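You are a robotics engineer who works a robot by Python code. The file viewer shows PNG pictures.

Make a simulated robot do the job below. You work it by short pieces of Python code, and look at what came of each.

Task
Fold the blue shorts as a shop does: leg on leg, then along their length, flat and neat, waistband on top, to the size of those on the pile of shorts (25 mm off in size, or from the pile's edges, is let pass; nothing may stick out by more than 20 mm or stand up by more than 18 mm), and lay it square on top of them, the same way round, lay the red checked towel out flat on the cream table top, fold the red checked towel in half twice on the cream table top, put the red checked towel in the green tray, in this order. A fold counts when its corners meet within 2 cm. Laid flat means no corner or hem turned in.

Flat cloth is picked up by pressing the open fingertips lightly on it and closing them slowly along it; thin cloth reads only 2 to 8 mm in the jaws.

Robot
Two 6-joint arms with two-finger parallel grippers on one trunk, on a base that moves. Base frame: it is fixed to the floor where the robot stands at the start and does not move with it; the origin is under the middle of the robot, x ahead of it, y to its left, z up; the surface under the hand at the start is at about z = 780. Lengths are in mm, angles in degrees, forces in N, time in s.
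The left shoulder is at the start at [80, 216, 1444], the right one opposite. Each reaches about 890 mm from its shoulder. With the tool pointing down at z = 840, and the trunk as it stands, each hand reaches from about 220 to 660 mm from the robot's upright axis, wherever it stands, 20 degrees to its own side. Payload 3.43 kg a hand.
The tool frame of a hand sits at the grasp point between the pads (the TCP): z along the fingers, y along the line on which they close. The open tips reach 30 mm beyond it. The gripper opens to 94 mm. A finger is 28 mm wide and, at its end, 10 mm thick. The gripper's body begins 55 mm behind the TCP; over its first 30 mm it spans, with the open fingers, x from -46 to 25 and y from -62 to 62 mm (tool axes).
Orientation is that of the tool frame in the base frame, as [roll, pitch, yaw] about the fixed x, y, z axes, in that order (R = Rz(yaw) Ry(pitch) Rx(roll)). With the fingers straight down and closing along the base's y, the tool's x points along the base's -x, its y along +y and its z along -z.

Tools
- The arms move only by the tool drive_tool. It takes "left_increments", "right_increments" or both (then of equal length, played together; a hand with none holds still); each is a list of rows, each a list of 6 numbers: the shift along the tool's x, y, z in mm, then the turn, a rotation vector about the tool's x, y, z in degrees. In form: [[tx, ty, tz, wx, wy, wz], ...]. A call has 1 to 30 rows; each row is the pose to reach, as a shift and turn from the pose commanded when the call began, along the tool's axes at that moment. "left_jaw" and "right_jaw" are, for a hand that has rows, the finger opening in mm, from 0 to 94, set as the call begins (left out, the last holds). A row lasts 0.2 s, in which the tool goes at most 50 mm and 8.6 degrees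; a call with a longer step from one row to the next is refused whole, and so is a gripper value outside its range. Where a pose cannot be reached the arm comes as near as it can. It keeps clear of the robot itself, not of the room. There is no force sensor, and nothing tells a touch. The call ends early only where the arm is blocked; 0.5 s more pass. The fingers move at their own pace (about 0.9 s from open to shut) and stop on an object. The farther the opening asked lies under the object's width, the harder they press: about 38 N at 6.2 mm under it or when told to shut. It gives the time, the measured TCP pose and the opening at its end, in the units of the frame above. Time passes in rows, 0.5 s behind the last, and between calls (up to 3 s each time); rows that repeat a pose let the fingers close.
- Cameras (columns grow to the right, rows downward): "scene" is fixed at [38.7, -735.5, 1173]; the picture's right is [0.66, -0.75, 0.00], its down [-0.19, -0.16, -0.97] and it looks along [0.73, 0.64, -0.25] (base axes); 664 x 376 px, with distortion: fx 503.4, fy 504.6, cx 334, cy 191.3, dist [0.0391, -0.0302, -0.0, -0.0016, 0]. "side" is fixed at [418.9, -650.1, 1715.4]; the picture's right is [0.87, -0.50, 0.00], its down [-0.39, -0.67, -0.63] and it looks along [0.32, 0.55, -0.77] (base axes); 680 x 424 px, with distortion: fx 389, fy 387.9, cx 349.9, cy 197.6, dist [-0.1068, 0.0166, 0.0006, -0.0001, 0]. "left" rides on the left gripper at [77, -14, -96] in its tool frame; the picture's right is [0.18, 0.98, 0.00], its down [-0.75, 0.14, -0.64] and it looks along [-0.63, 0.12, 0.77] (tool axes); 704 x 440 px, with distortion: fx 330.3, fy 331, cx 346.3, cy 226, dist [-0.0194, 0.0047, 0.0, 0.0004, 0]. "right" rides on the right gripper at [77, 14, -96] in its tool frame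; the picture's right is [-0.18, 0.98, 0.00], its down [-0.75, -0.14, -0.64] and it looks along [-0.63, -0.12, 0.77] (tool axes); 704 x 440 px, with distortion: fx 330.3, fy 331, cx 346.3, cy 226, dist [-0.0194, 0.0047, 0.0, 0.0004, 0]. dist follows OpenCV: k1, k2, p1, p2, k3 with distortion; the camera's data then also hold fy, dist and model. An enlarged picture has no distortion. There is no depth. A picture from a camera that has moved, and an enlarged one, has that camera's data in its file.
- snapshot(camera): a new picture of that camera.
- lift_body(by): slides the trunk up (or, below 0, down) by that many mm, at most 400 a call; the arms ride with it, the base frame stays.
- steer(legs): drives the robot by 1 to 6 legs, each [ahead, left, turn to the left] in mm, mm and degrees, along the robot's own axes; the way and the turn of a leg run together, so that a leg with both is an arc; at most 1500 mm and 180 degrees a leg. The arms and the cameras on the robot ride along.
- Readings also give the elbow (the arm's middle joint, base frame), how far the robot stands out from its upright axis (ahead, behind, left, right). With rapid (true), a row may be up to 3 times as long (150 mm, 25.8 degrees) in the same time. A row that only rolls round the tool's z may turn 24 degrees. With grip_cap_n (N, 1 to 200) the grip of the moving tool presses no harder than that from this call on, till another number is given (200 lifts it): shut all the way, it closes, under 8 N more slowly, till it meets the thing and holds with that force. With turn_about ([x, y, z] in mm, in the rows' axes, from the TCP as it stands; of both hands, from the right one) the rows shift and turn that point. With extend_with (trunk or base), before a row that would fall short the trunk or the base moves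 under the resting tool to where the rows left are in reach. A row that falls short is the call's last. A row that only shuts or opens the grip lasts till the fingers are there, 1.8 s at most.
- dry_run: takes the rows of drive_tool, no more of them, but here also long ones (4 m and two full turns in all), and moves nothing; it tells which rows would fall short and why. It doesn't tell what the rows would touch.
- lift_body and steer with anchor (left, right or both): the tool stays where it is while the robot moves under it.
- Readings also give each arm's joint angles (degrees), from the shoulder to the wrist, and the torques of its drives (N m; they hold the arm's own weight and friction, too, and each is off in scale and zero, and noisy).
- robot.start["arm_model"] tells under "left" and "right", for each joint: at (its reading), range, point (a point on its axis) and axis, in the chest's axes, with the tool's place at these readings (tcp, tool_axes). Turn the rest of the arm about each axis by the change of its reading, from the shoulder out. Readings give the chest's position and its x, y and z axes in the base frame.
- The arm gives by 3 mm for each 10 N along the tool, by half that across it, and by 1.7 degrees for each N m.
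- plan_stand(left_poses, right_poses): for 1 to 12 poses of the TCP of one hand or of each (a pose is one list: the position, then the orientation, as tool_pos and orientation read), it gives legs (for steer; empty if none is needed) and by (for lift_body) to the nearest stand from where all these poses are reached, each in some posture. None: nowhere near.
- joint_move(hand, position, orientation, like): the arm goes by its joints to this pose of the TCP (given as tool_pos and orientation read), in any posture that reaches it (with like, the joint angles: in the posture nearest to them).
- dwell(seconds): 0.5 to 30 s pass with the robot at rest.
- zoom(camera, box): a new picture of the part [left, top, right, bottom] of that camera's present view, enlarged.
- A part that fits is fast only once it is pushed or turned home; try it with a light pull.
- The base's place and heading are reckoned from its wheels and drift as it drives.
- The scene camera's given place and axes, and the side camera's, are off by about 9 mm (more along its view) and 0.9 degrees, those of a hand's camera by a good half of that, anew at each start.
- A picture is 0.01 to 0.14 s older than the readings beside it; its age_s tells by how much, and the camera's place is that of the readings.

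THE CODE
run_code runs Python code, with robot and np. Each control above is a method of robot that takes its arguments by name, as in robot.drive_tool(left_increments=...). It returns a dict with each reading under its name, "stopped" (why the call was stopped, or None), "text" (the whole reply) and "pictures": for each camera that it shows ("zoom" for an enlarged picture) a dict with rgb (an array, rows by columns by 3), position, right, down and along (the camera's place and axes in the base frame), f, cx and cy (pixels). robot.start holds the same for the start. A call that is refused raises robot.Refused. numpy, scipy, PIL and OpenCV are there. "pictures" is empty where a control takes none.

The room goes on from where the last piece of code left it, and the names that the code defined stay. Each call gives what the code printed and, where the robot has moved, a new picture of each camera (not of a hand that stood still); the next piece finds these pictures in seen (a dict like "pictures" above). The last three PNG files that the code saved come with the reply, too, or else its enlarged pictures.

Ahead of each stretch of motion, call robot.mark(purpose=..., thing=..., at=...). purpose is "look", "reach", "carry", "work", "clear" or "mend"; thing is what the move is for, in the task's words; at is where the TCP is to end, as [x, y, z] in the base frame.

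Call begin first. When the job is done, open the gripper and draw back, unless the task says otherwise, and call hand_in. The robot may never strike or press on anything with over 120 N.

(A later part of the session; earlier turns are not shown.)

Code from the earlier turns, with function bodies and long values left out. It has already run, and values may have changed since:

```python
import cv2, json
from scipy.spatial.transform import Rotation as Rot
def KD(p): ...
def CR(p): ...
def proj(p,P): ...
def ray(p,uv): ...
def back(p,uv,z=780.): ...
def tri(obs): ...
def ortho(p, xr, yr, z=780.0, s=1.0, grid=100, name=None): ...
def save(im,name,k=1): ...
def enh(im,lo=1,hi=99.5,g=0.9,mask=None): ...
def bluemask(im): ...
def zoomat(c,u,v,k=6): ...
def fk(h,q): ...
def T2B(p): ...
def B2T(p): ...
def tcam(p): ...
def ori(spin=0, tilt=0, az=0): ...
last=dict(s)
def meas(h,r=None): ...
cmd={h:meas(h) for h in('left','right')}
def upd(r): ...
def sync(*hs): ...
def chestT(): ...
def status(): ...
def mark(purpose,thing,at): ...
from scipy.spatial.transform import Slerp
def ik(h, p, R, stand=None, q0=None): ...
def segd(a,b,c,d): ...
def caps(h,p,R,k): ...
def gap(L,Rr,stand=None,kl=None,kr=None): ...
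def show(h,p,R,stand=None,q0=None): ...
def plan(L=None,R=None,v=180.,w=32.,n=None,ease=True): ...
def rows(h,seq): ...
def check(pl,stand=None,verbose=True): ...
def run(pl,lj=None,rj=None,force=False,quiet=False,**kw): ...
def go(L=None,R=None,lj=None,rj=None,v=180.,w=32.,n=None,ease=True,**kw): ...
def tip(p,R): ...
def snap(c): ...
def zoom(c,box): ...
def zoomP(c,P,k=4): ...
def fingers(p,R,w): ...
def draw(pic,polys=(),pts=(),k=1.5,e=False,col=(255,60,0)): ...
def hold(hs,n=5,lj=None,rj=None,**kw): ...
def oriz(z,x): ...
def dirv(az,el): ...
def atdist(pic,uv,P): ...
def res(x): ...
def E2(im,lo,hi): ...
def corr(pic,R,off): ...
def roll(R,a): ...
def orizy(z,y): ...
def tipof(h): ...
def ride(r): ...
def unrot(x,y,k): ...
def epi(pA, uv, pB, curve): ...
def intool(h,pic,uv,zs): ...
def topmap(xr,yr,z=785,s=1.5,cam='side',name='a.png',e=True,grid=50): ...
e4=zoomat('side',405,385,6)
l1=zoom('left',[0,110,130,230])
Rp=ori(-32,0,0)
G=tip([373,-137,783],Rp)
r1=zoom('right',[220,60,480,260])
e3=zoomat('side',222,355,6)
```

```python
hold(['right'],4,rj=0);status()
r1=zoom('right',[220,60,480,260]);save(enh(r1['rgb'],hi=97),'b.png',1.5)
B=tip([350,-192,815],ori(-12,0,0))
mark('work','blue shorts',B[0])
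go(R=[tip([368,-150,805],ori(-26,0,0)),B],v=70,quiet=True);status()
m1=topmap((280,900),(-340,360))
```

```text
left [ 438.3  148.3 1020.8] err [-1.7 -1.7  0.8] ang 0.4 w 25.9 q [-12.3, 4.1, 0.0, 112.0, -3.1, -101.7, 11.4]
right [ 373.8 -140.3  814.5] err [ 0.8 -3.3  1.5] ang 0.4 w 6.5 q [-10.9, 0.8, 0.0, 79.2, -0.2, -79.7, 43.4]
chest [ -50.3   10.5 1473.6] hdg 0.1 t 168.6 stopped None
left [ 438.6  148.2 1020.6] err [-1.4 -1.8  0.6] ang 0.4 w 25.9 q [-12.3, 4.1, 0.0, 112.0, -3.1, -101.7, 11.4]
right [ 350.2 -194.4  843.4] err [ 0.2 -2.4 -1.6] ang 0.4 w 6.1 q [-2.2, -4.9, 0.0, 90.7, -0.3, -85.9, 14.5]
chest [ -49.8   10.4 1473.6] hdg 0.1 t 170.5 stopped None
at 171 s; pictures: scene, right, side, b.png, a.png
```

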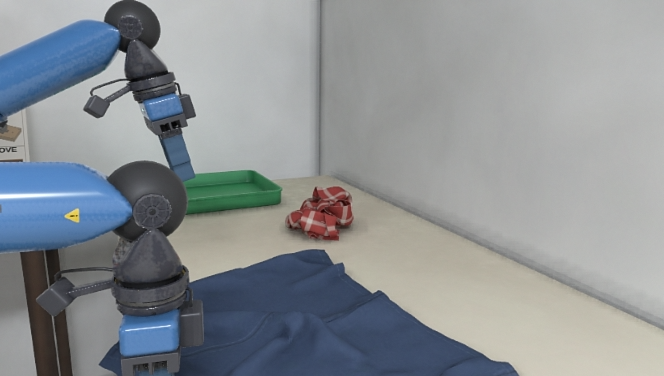

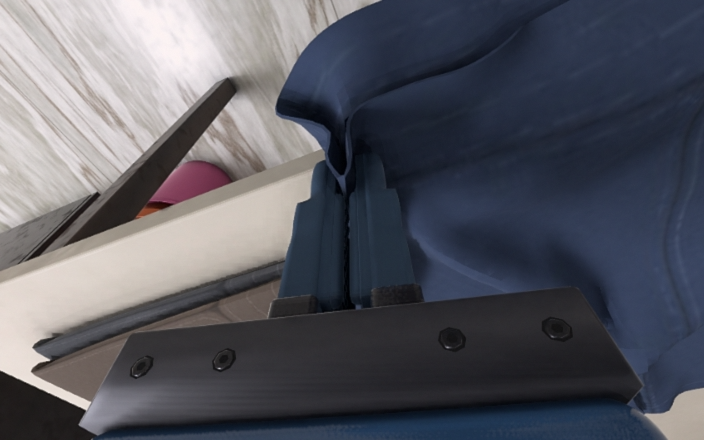

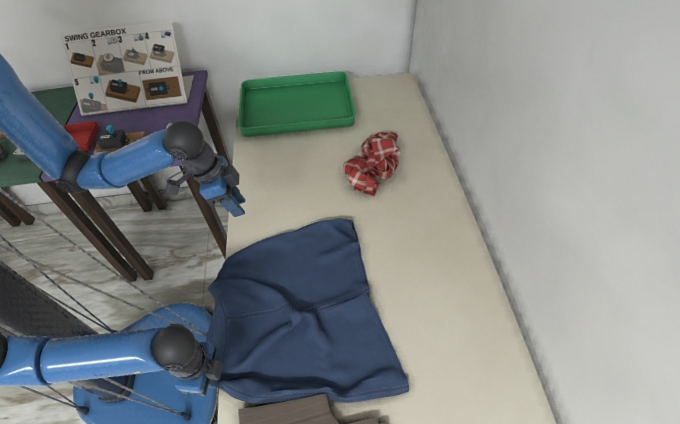

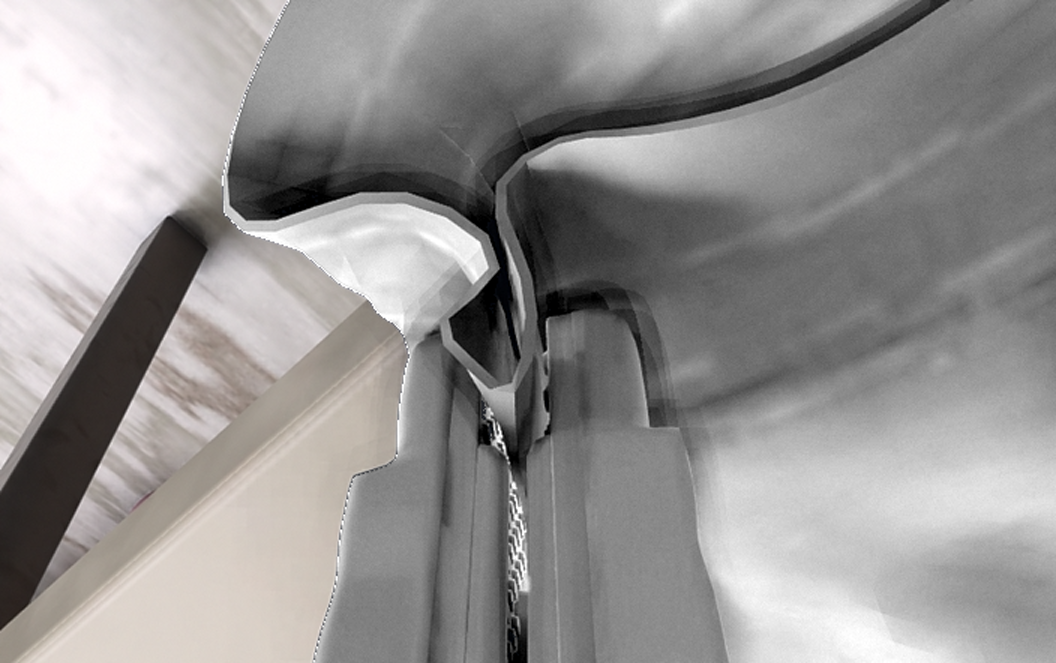

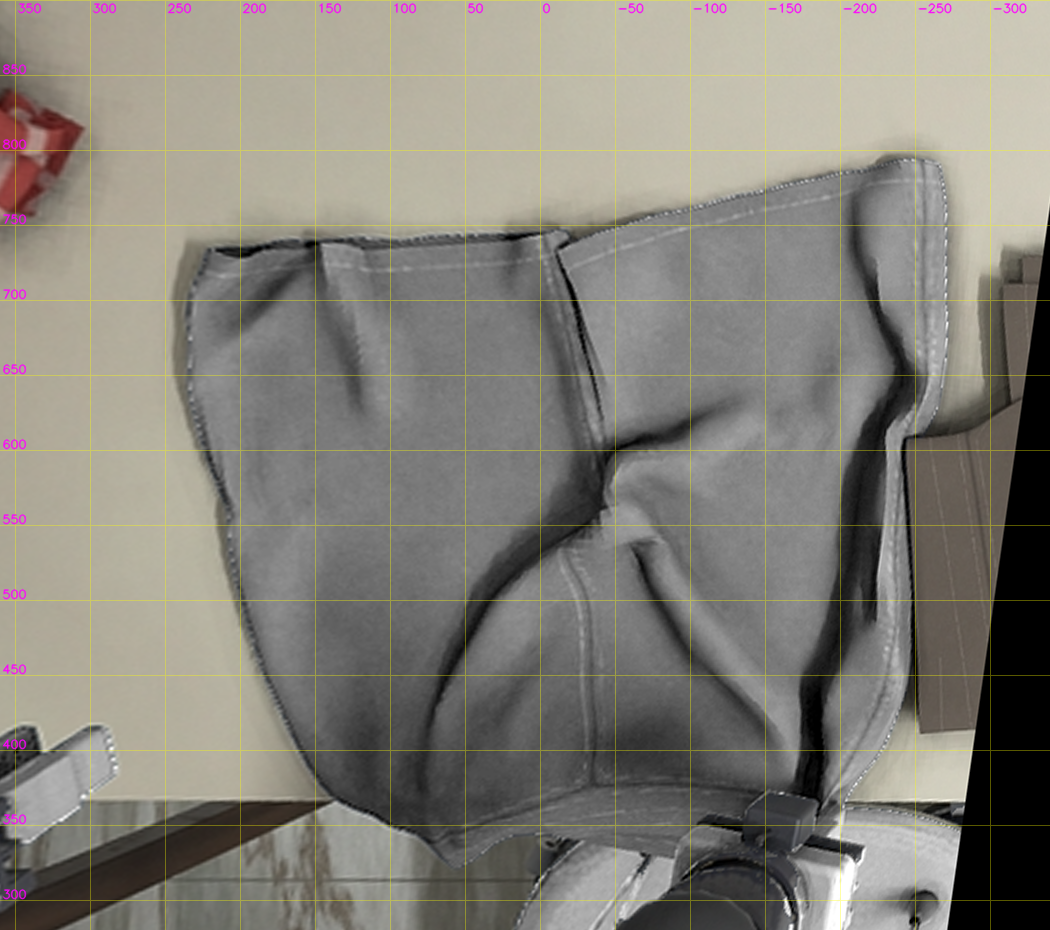

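```python
e3=zoomat('side',222,300,6);save(enh(e3['rgb'],hi=80),'a.png',1.6)
e4=zoom('scene',[70,300,190,376]);save(enh(e4['rgb'],hi=90),'b.png',1.5)
r1=zoom('right',[440,0,704,200]);save(enh(r1['rgb'],hi=97),'c.png',1.5)
```

```text
at 171 s; pictures: a.png, b.png, c.png
```

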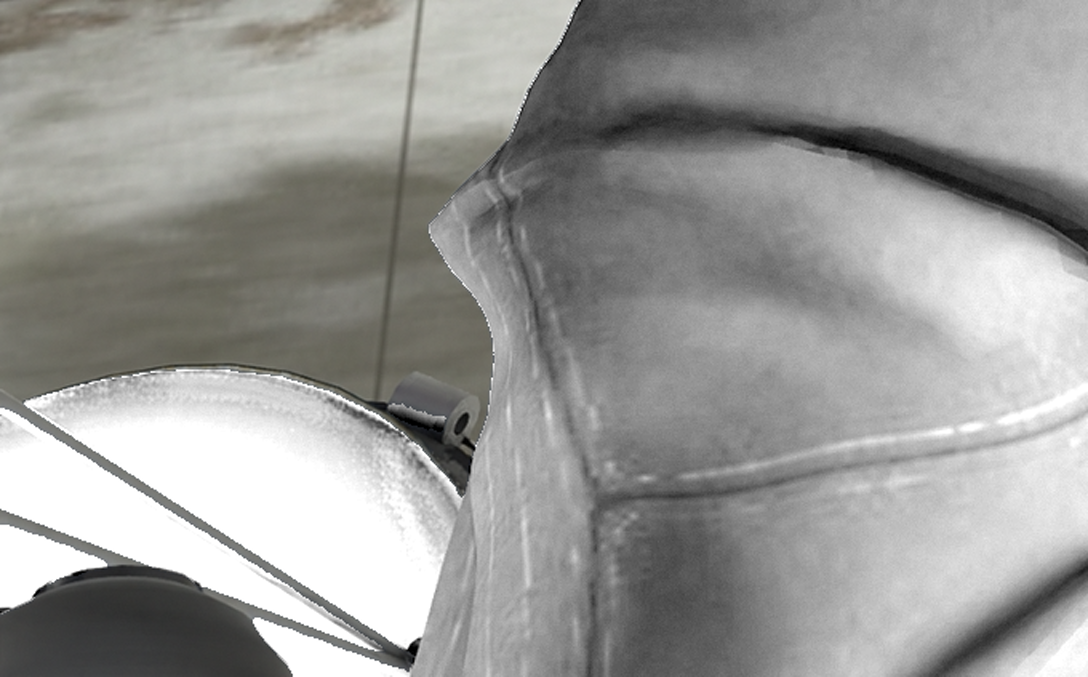

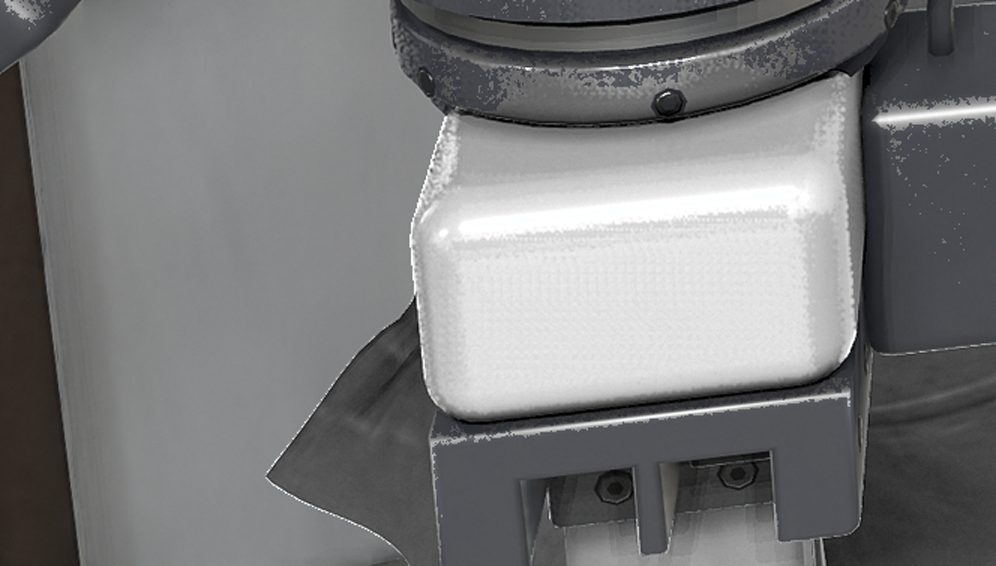

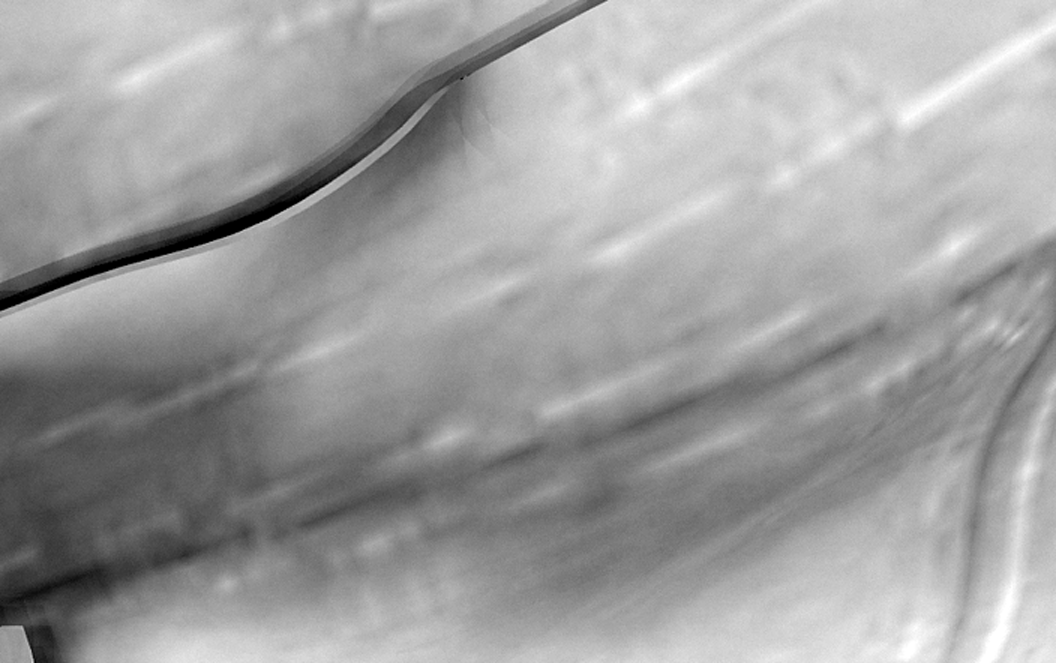

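```python
C_,e_=tri([(e3,(428/1.6,230/1.6)),(e4,(266/1.5,478/1.5))]);print('corner',C_,e_)
print('junction',tri([(e3,(597/1.6,495/1.6)),(r1,(1050/1.5,255/1.5))]))
st=(-50,10,1345,0)
for az,el in((-70,-25),(-50,-25),(-30,-20)):
    R_=oriz(dirv(az,el),[-1,0,0.3]);show('left',*tip(C_-110*R_[:,2],R_),st)
show('right',*cmd['right'],st)
```

```text
corner [303.2  81.4 737.8] [4.5, 4.5]
junction (array([377.8, -34.7, 788.7]), [0.3, 0.3])
left [260. 201. 797.] q [  42.  -18.    0.   96.   60. -104.  -14.] margin 11(j6) D 513 elbow z 989 OK
left [222. 179. 797.] q [ 53. -33.   0. 104.  62. -93. -23.] margin 22(j6) D 477 elbow z 1022 OK
left [189. 147. 786.] q [ 112.  -44.    0.  101.   40. -116.  -57.] margin -5(j1) D 490 elbow z 1060 NO
right [ 350. -192.  845.] q [  -2.   -5.    0.  114.    0. -109.   14.] margin 6(j6) D 436 elbow z 981 OK
at 171 s; pictures: none, as the robot has not moved
```

```python
Rr=oriz(dirv(72,-25),[0,0.3,1])
sl=Slerp([0,1],Rot.from_matrix([cmd['right'][1],Rr]))
RL=oriz(dirv(-70,-5),[0,0,-1])
sL=Slerp([0,1],Rot.from_matrix([cmd['left'][1],RL]))
Rw=[tip([385,-175,930],sl(.15).as_matrix()),tip([500,-110,1170],sl(.6).as_matrix()),tip([605,-70,1450],Rr)]
Lw=[tip([470,210,1020],sL(.2).as_matrix()),tip([530,230,1070],sL(.7).as_matrix()),tip([565,190,1110],RL)]
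pl=plan(L=Lw,R=Rw,v=220,w=38)
if check(pl): mark('mend','blue shorts',Rw[-1][0]);run(pl,lj=60,quiet=True);status()
```

```text
left rows 17 margin 16 (j6 row 0) Dmax 599 elbow zmin 1112 dq 9 q end [ 22.  22.   0.  70.  85. -92. -88.]
right rows 17 margin -10 (j6 row 7) Dmax 519 elbow zmin 1110 dq 11 q end [   8.   55.    0.   94.   68. -106.  143.]
arm gap 245 row 0
at 171 s; pictures: none, as the robot has not moved
```

```python
Rw=[tip([385,-175,930],ori(-25,15,30)),tip([490,-115,1150],ori(-65,50,50)),tip([605,-70,1450],Rr)]
pl=plan(L=Lw,R=Rw,v=220,w=38)
if check(pl): mark('mend','blue shorts',Rw[-1][0]);run(pl,lj=60,quiet=True);status()
```

```text
left rows 19 margin 16 (j6 row 0) Dmax 599 elbow zmin 1112 dq 9 q end [ 22.  22.   0.  70.  85. -92. -88.]
right rows 19 margin 6 (j6 row 14) Dmax 519 elbow zmin 1109 dq 10 q end [   8.   55.    0.   94.   68. -106.  143.]
arm gap 247 row 0
left [ 553.1  214.9 1114.1] err [-1.7 -3.2  1.5] ang 0.5 w 60.0 q [21.9, 21.8, 0.0, 71.6, 85.1, -92.2, -86.2]
right [ 598.4  -97.8 1462.1] err [ 1.8 -1.9 -0.6] ang 0.6 w 4.1 q [7.5, 55.0, 0.0, 94.1, 67.4, -106.2, 143.2]
chest [ -49.6   10.2 1473.6] hdg 0.1 t 175.7 stopped None
at 176 s; pictures: scene, right, left, side
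```

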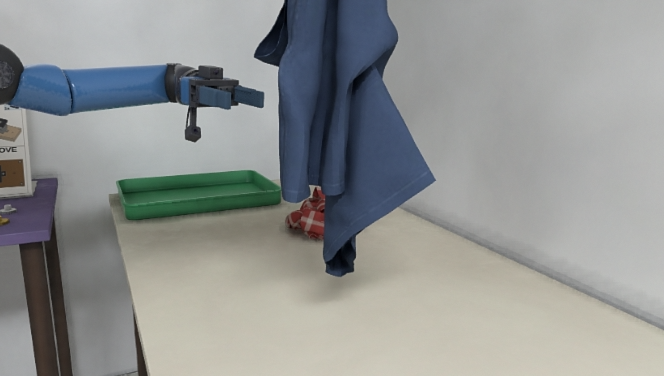

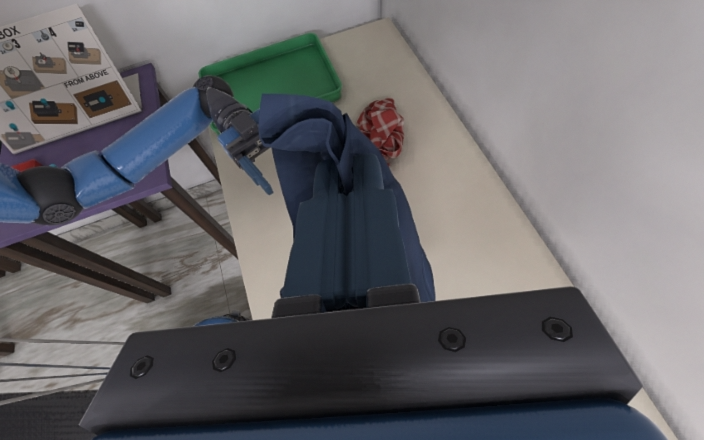

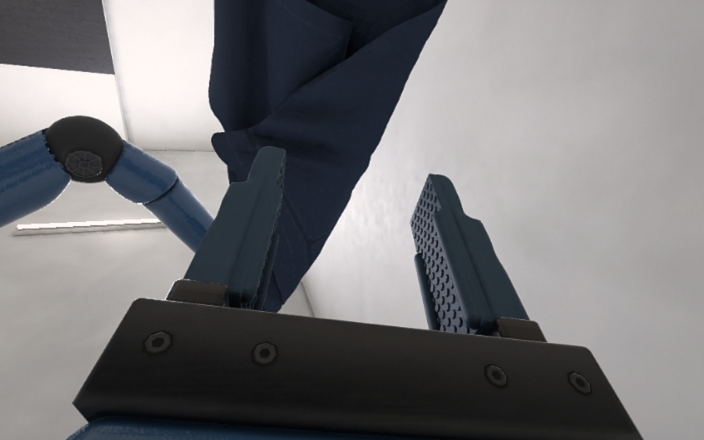

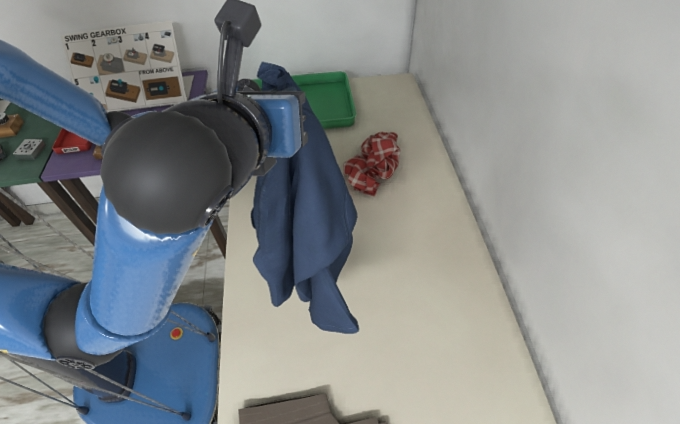

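```python
e3=zoom('scene',[230,0,400,150]);e4=zoom('scene',[260,130,450,290])
save(np.vstack([enh(e3['rgb']),enh(e4['rgb'])]),'a.png',1.4)
l1=zoom('left',[170,0,450,180]);l2=zoom('left',[150,130,430,320])
save(np.rot90(np.vstack([E2(l1['rgb'],10,70),E2(l2['rgb'],10,70)]),2),'b.png',1.4)
r1=zoom('right',[240,80,420,220]);save(enh(r1['rgb'],hi=97),'c.png',1.4)
```

```text
at 181 s; pictures: a.png, b.png, c.png
```

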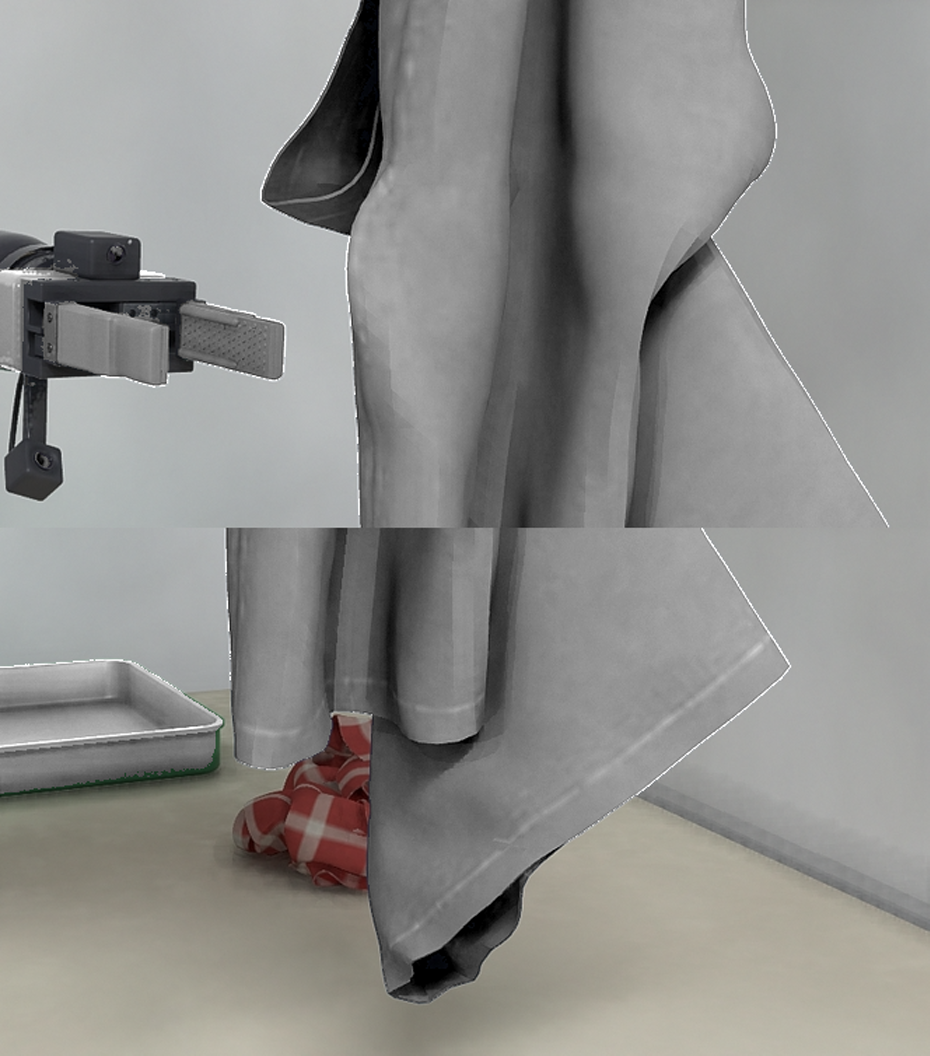

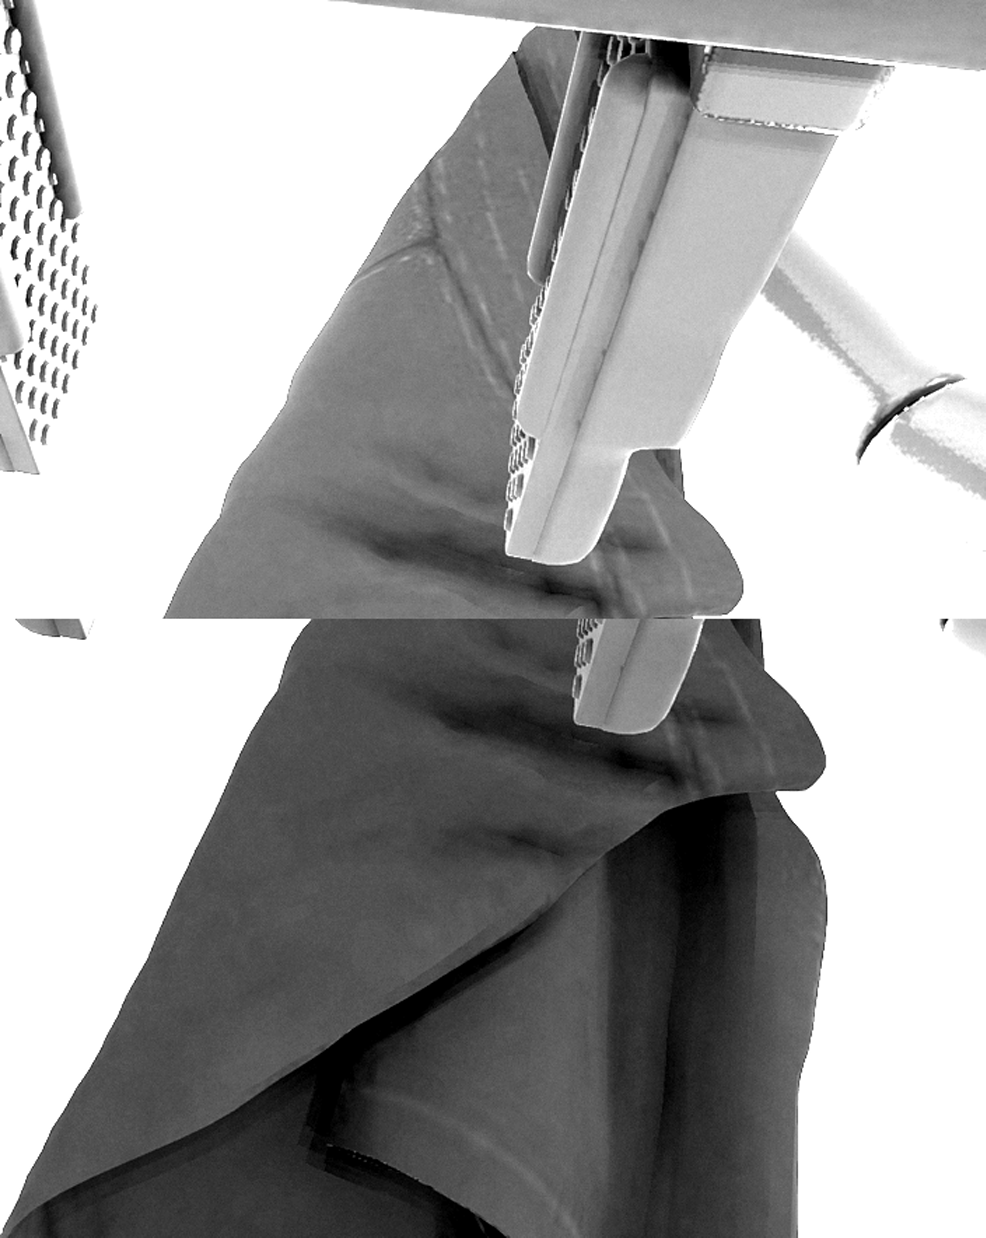

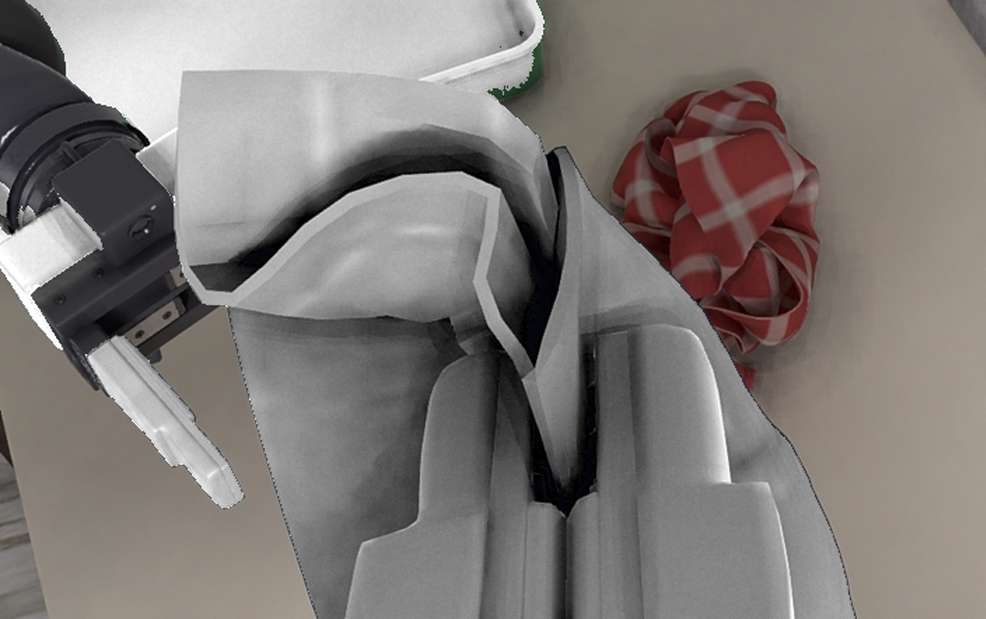

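```python
H=l1['rgb'].shape[0]
C_,e_=tri([(e3,(262/1.4,197/1.4)),(l1,(704-826/1.4,2*H-765/1.4))]);print('corner',C_,e_)
print('band low seam',tri([(e3,(350/1.4,236/1.4)),(l1,(704-700/1.4,2*H-795/1.4))]))
for az,el in((0,-5),(-15,-5),(10,0)):
    R_=oriz(dirv(az,el),[0,0,-1]);show('left',*tip(C_-70*R_[:,2],R_))
```

```text
corner [ 518.7  -33.7 1182.4] [3.7, 3.7]
band low seam (array([ 553.5,  -31.1, 1169.5]), [3.9, 3.9])
left [ 419.  -34. 1191.] q [ -55.   -3.    0.  118.  112.   61. -122.] margin 29(j4) D 415 elbow z 1110 OK
left [ 423.   -8. 1191.] q [ -43.  -12.    0.  126.  134.   40. -139.] margin 21(j4) D 376 elbow z 1111 OK
left [ 420.  -51. 1182.] q [ -59.    3.    0.  107.   97.   70. -110.] margin 40(j4) D 467 elbow z 1113 OK
at 181 s; pictures: none, as the robot has not moved
```

```python
Rr=oriz(dirv(28,-25),[0.3,0,1]);RL=oriz(dirv(-40,-12),[0,0,-1])
pl=plan(L=[tip([490,70,1195],RL)],R=[tip([625,-70,1450],Rr)],v=150,w=28)
if check(pl): mark('mend','blue shorts',pl['left'][-1][0]);run(pl,lj=44,quiet=True);status()
robot.dwell(seconds=2.0)
e3=zoom('scene',[230,0,360,110]);save(E2(e3['rgb'],15,100),'a.png',1.5)
l1=zoom('left',[200,20,500,260]);save(np.rot90(E2(l1['rgb'],10,70),2),'b.png',1.5)
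```

```text
left rows 11 margin 19 (j4 row 10) Dmax 585 elbow zmin 1109 dq 8 q end [ -2.  -7.   0. 128.  46. -57. -39.]
right rows 11 margin -7 (j7 row 9) Dmax 511 elbow zmin 1252 dq 357 q end [  -5.   47.    0.  118.   21. -101. -178.]
arm gap 190 row 10
at 186 s; pictures: scene, side, a.png, b.png
```

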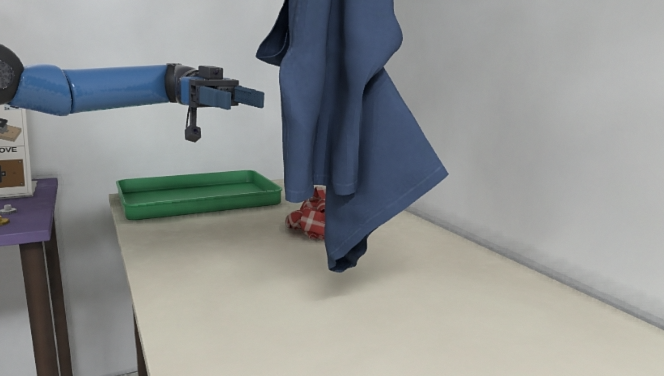

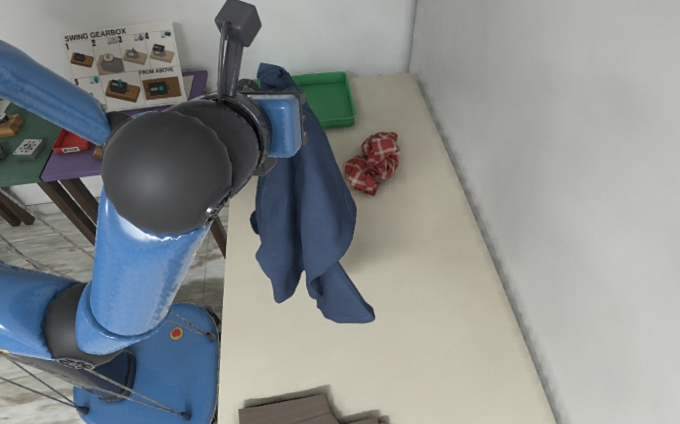

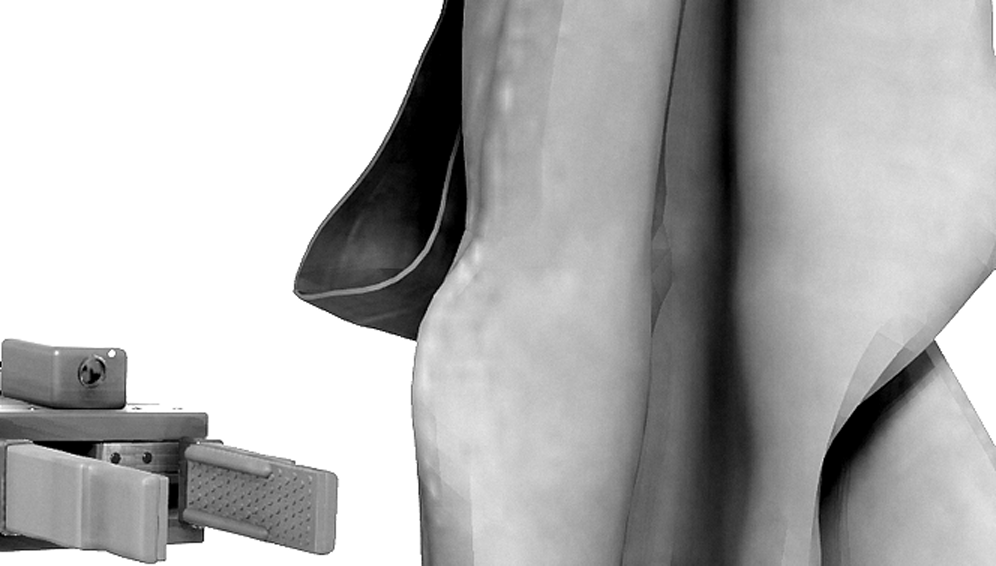

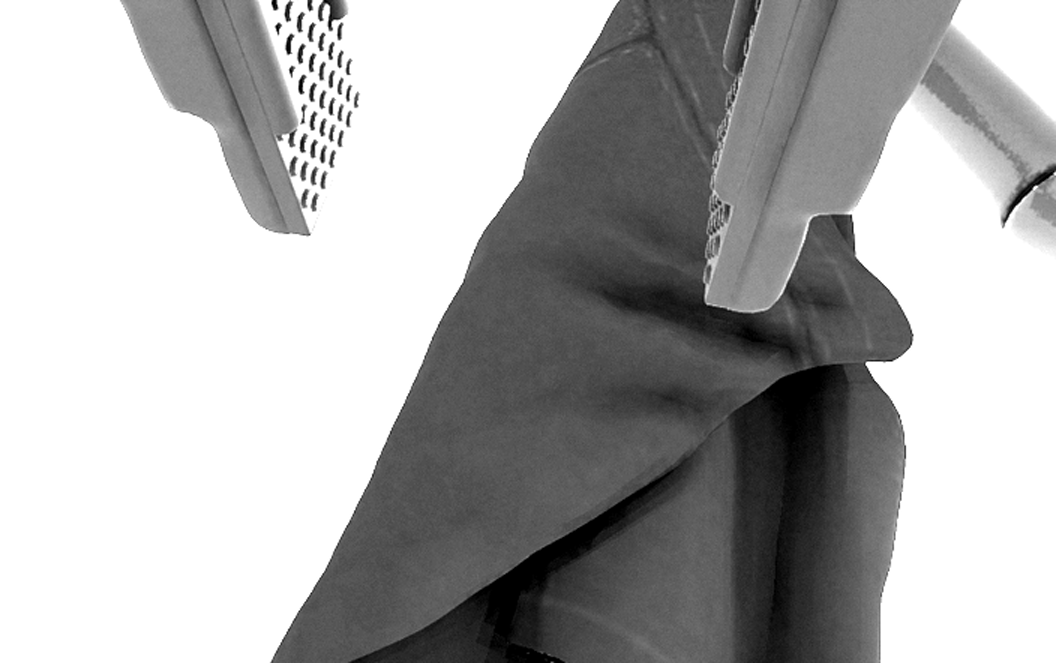

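```python
Rr=ori(-128,65,28)
pl=plan(L=[tip([490,70,1195],RL)],R=[tip([625,-70,1450],Rr)],v=150,w=28)
if check(pl): mark('mend','blue shorts',pl['left'][-1][0]);run(pl,lj=44,quiet=True);status()
```

```text
left rows 9 margin 19 (j4 row 8) Dmax 581 elbow zmin 1109 dq 10 q end [ -2.  -7.   0. 128.  46. -57. -39.]
right rows 9 margin 9 (j6 row 0) Dmax 510 elbow zmin 1252 dq 7 q end [  -5.   47.    0.  118.   21. -101.  150.]
arm gap 190 row 8
left [ 466.5   87.8 1203.1] err [-1.1 -1.   1.9] ang 0.4 w 44.2 q [-2.0, -6.6, 0.0, 129.0, 45.6, -57.7, -37.8]
right [ 604.5  -83.5 1461.1] err [ 3.5 -0.8 -1.6] ang 0.6 w 4.1 q [-5.1, 46.9, 0.0, 117.9, 20.5, -101.1, 149.9]
chest [ -49.2    9.8 1472.7] hdg 0.1 t 188.8 stopped None
at 189 s; pictures: scene, right, left, side
```

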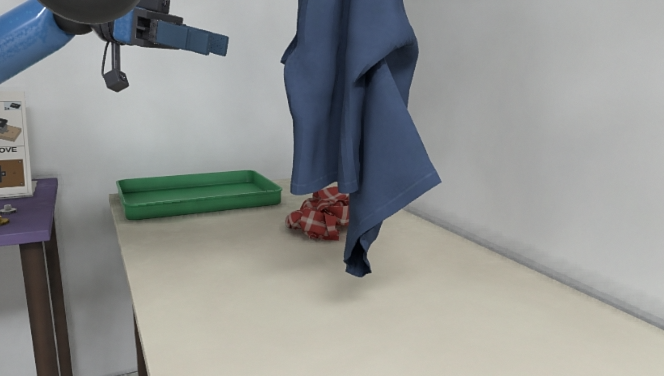

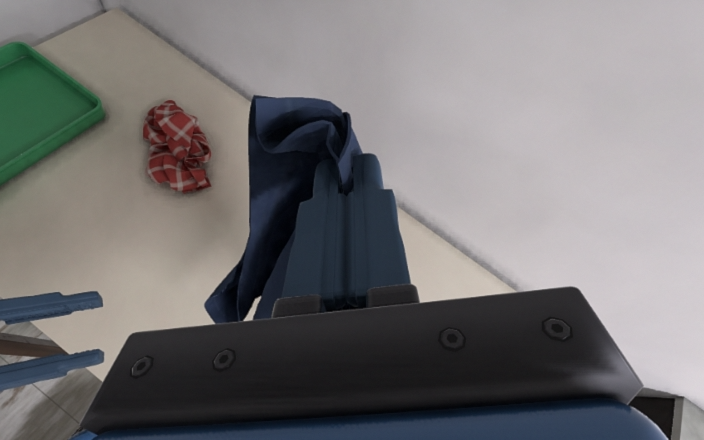

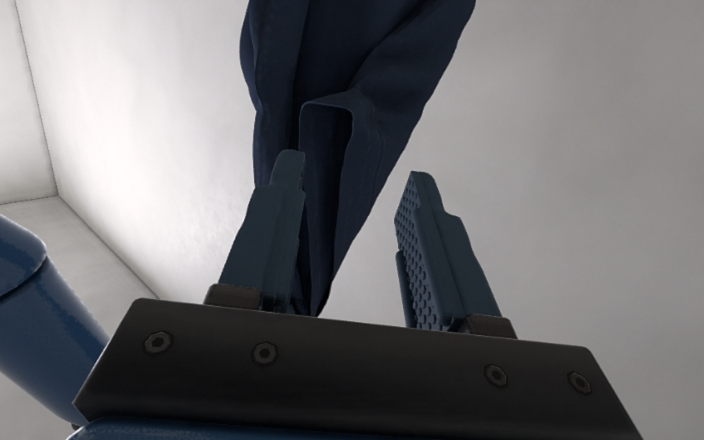

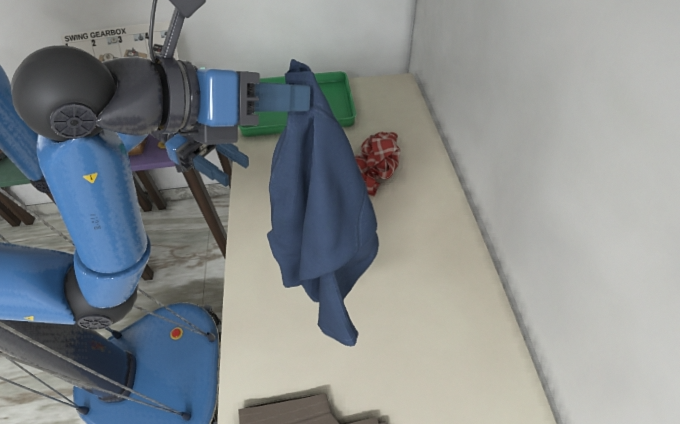

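```python
e3=zoom('scene',[230,0,360,110]);save(E2(e3['rgb'],15,100),'a.png',1.5)
l1=zoom('left',[200,20,500,260]);save(np.rot90(E2(l1['rgb'],10,70),2),'b.png',1.5)
```

```text
at 193 s; pictures: a.png, b.png
```

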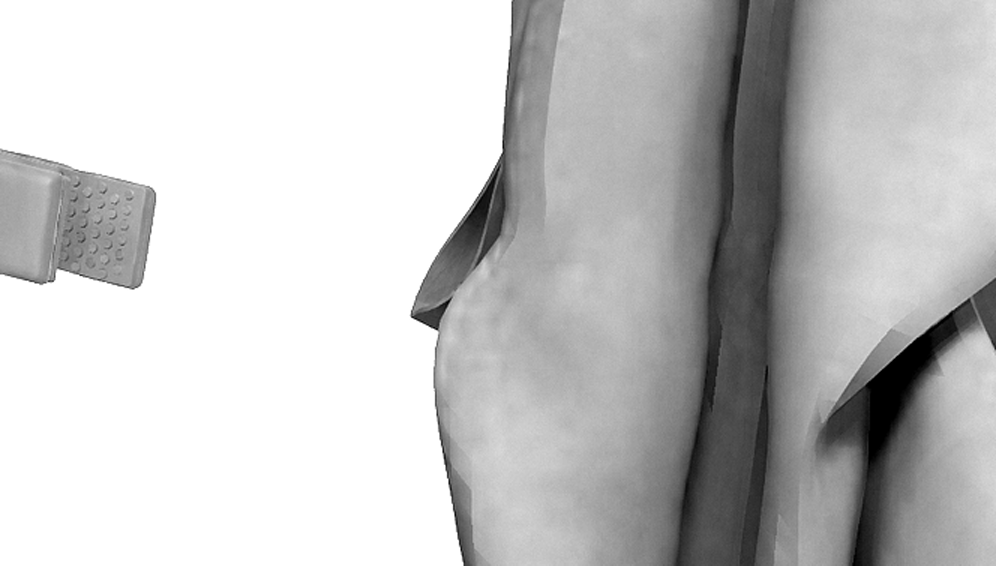

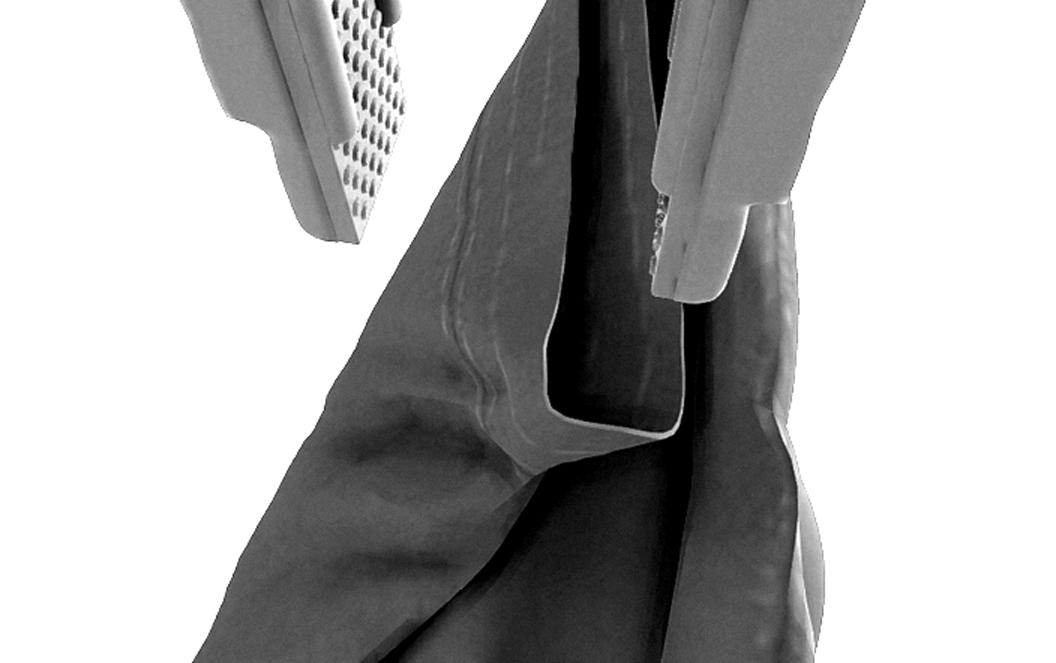

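```python
l2=zoom('left',[275,75,395,175]);save(np.rot90(E2(l2['rgb'],8,48),2),'a.png',1.7)
l3=zoom('left',[270,150,390,300]);save(np.rot90(E2(l3['rgb'],8,48),2),'b.png',1.7)
r1=zoom('right',[190,230,300,330]);save(E2(r1['rgb'],10,70),'c.png',1.3)
```

```text
at 193 s; pictures: a.png, b.png, c.png
```

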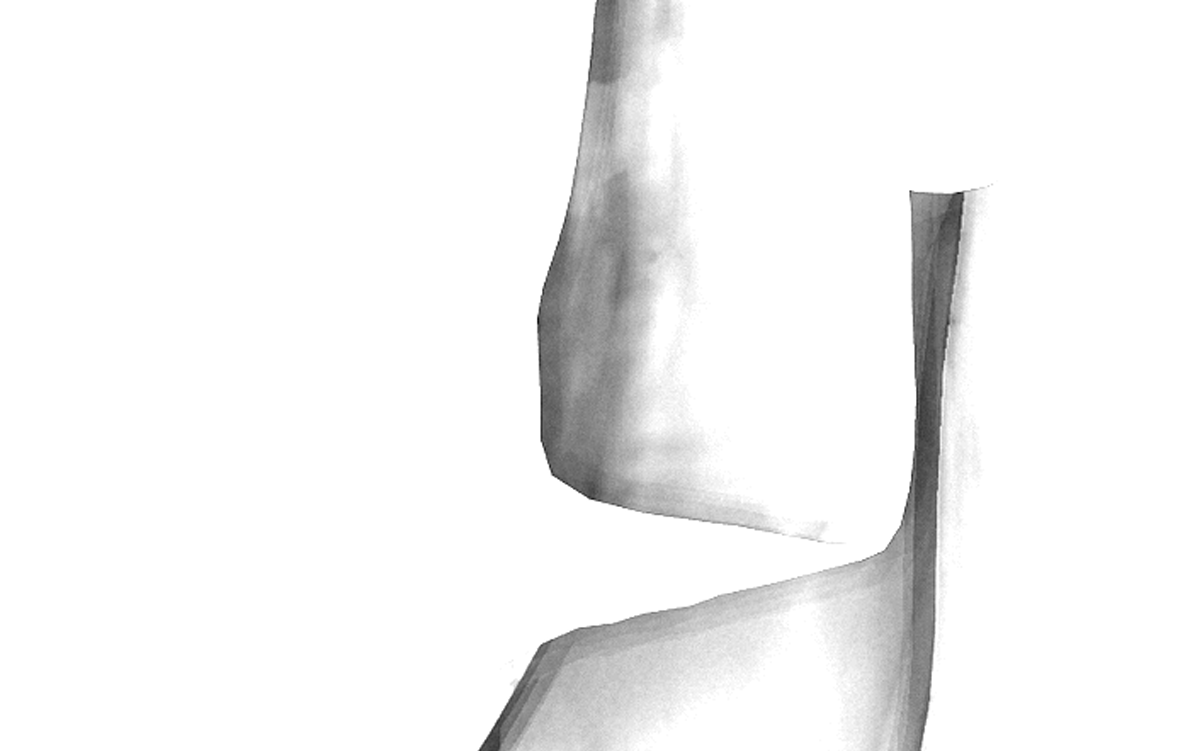

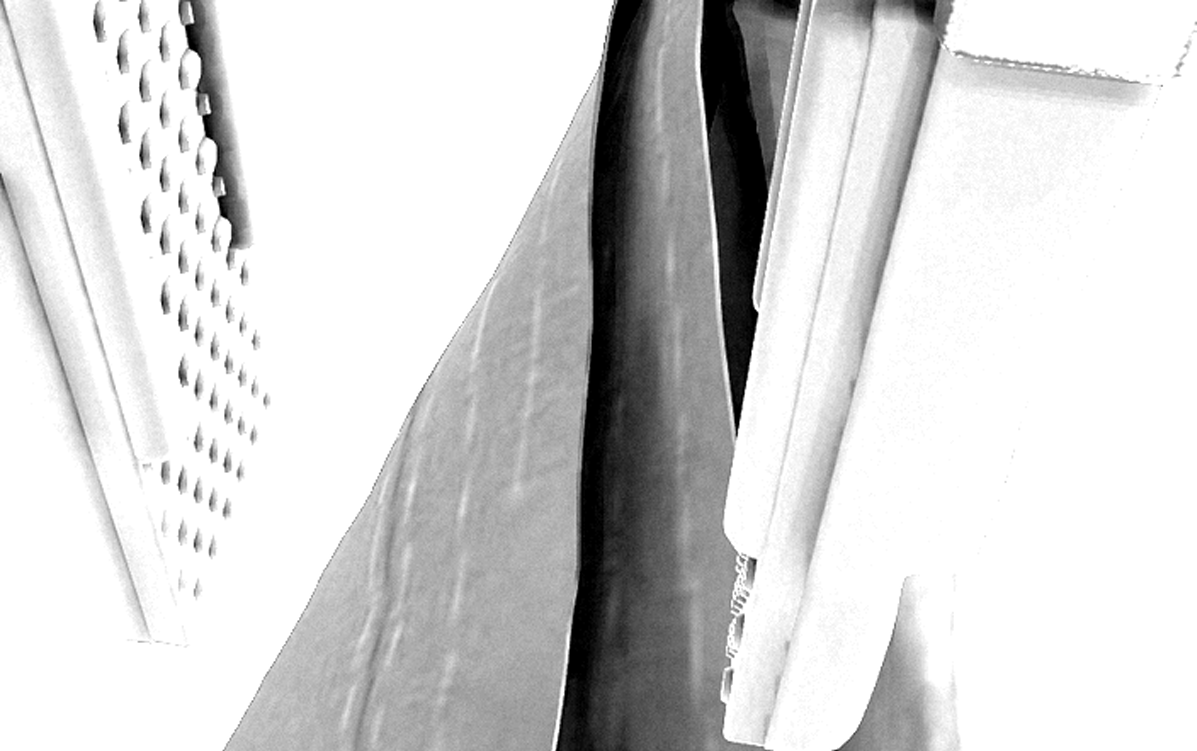

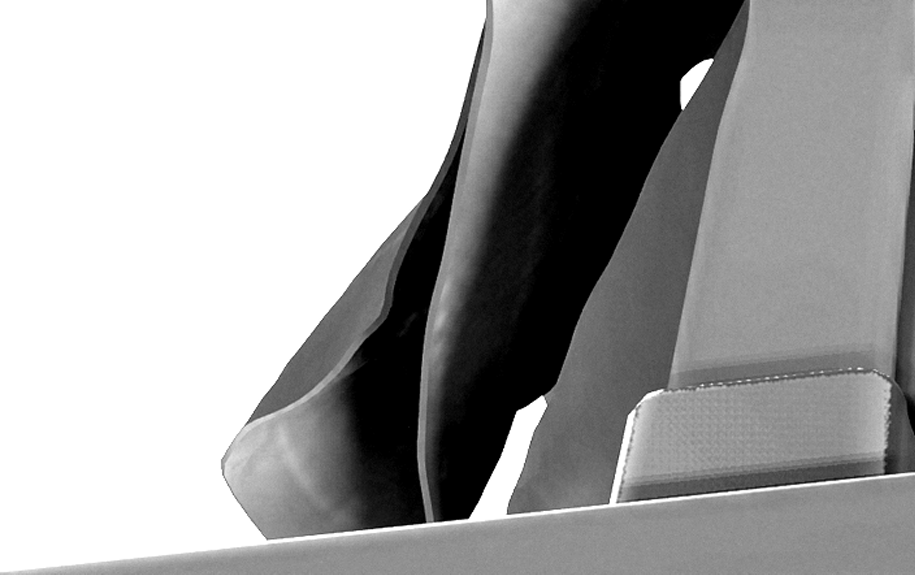

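```python
def LC(im,sig=25,gain=4.5):
    g=np.log(cv2.GaussianBlur(cv2.cvtColor(im,cv2.COLOR_RGB2GRAY).astype(np.float32),(0,0),1.2)+4)
    m=cv2.medianBlur(np.clip(g*45,0,255).astype(np.uint8),2*sig+1).astype(np.float32)/45
    m=cv2.GaussianBlur(m,(0,0),3)
    return np.clip(128+(g-m)*128*gain+(m-np.median(m))*45,0,255).astype(np.uint8)
save(np.rot90(LC(l2['rgb']),2),'a.png',1.7)
save(np.rot90(E2(l2['rgb'],20,100),2),'b.png',1.7)
```

```text
at 193 s; pictures: a.png, b.png
```

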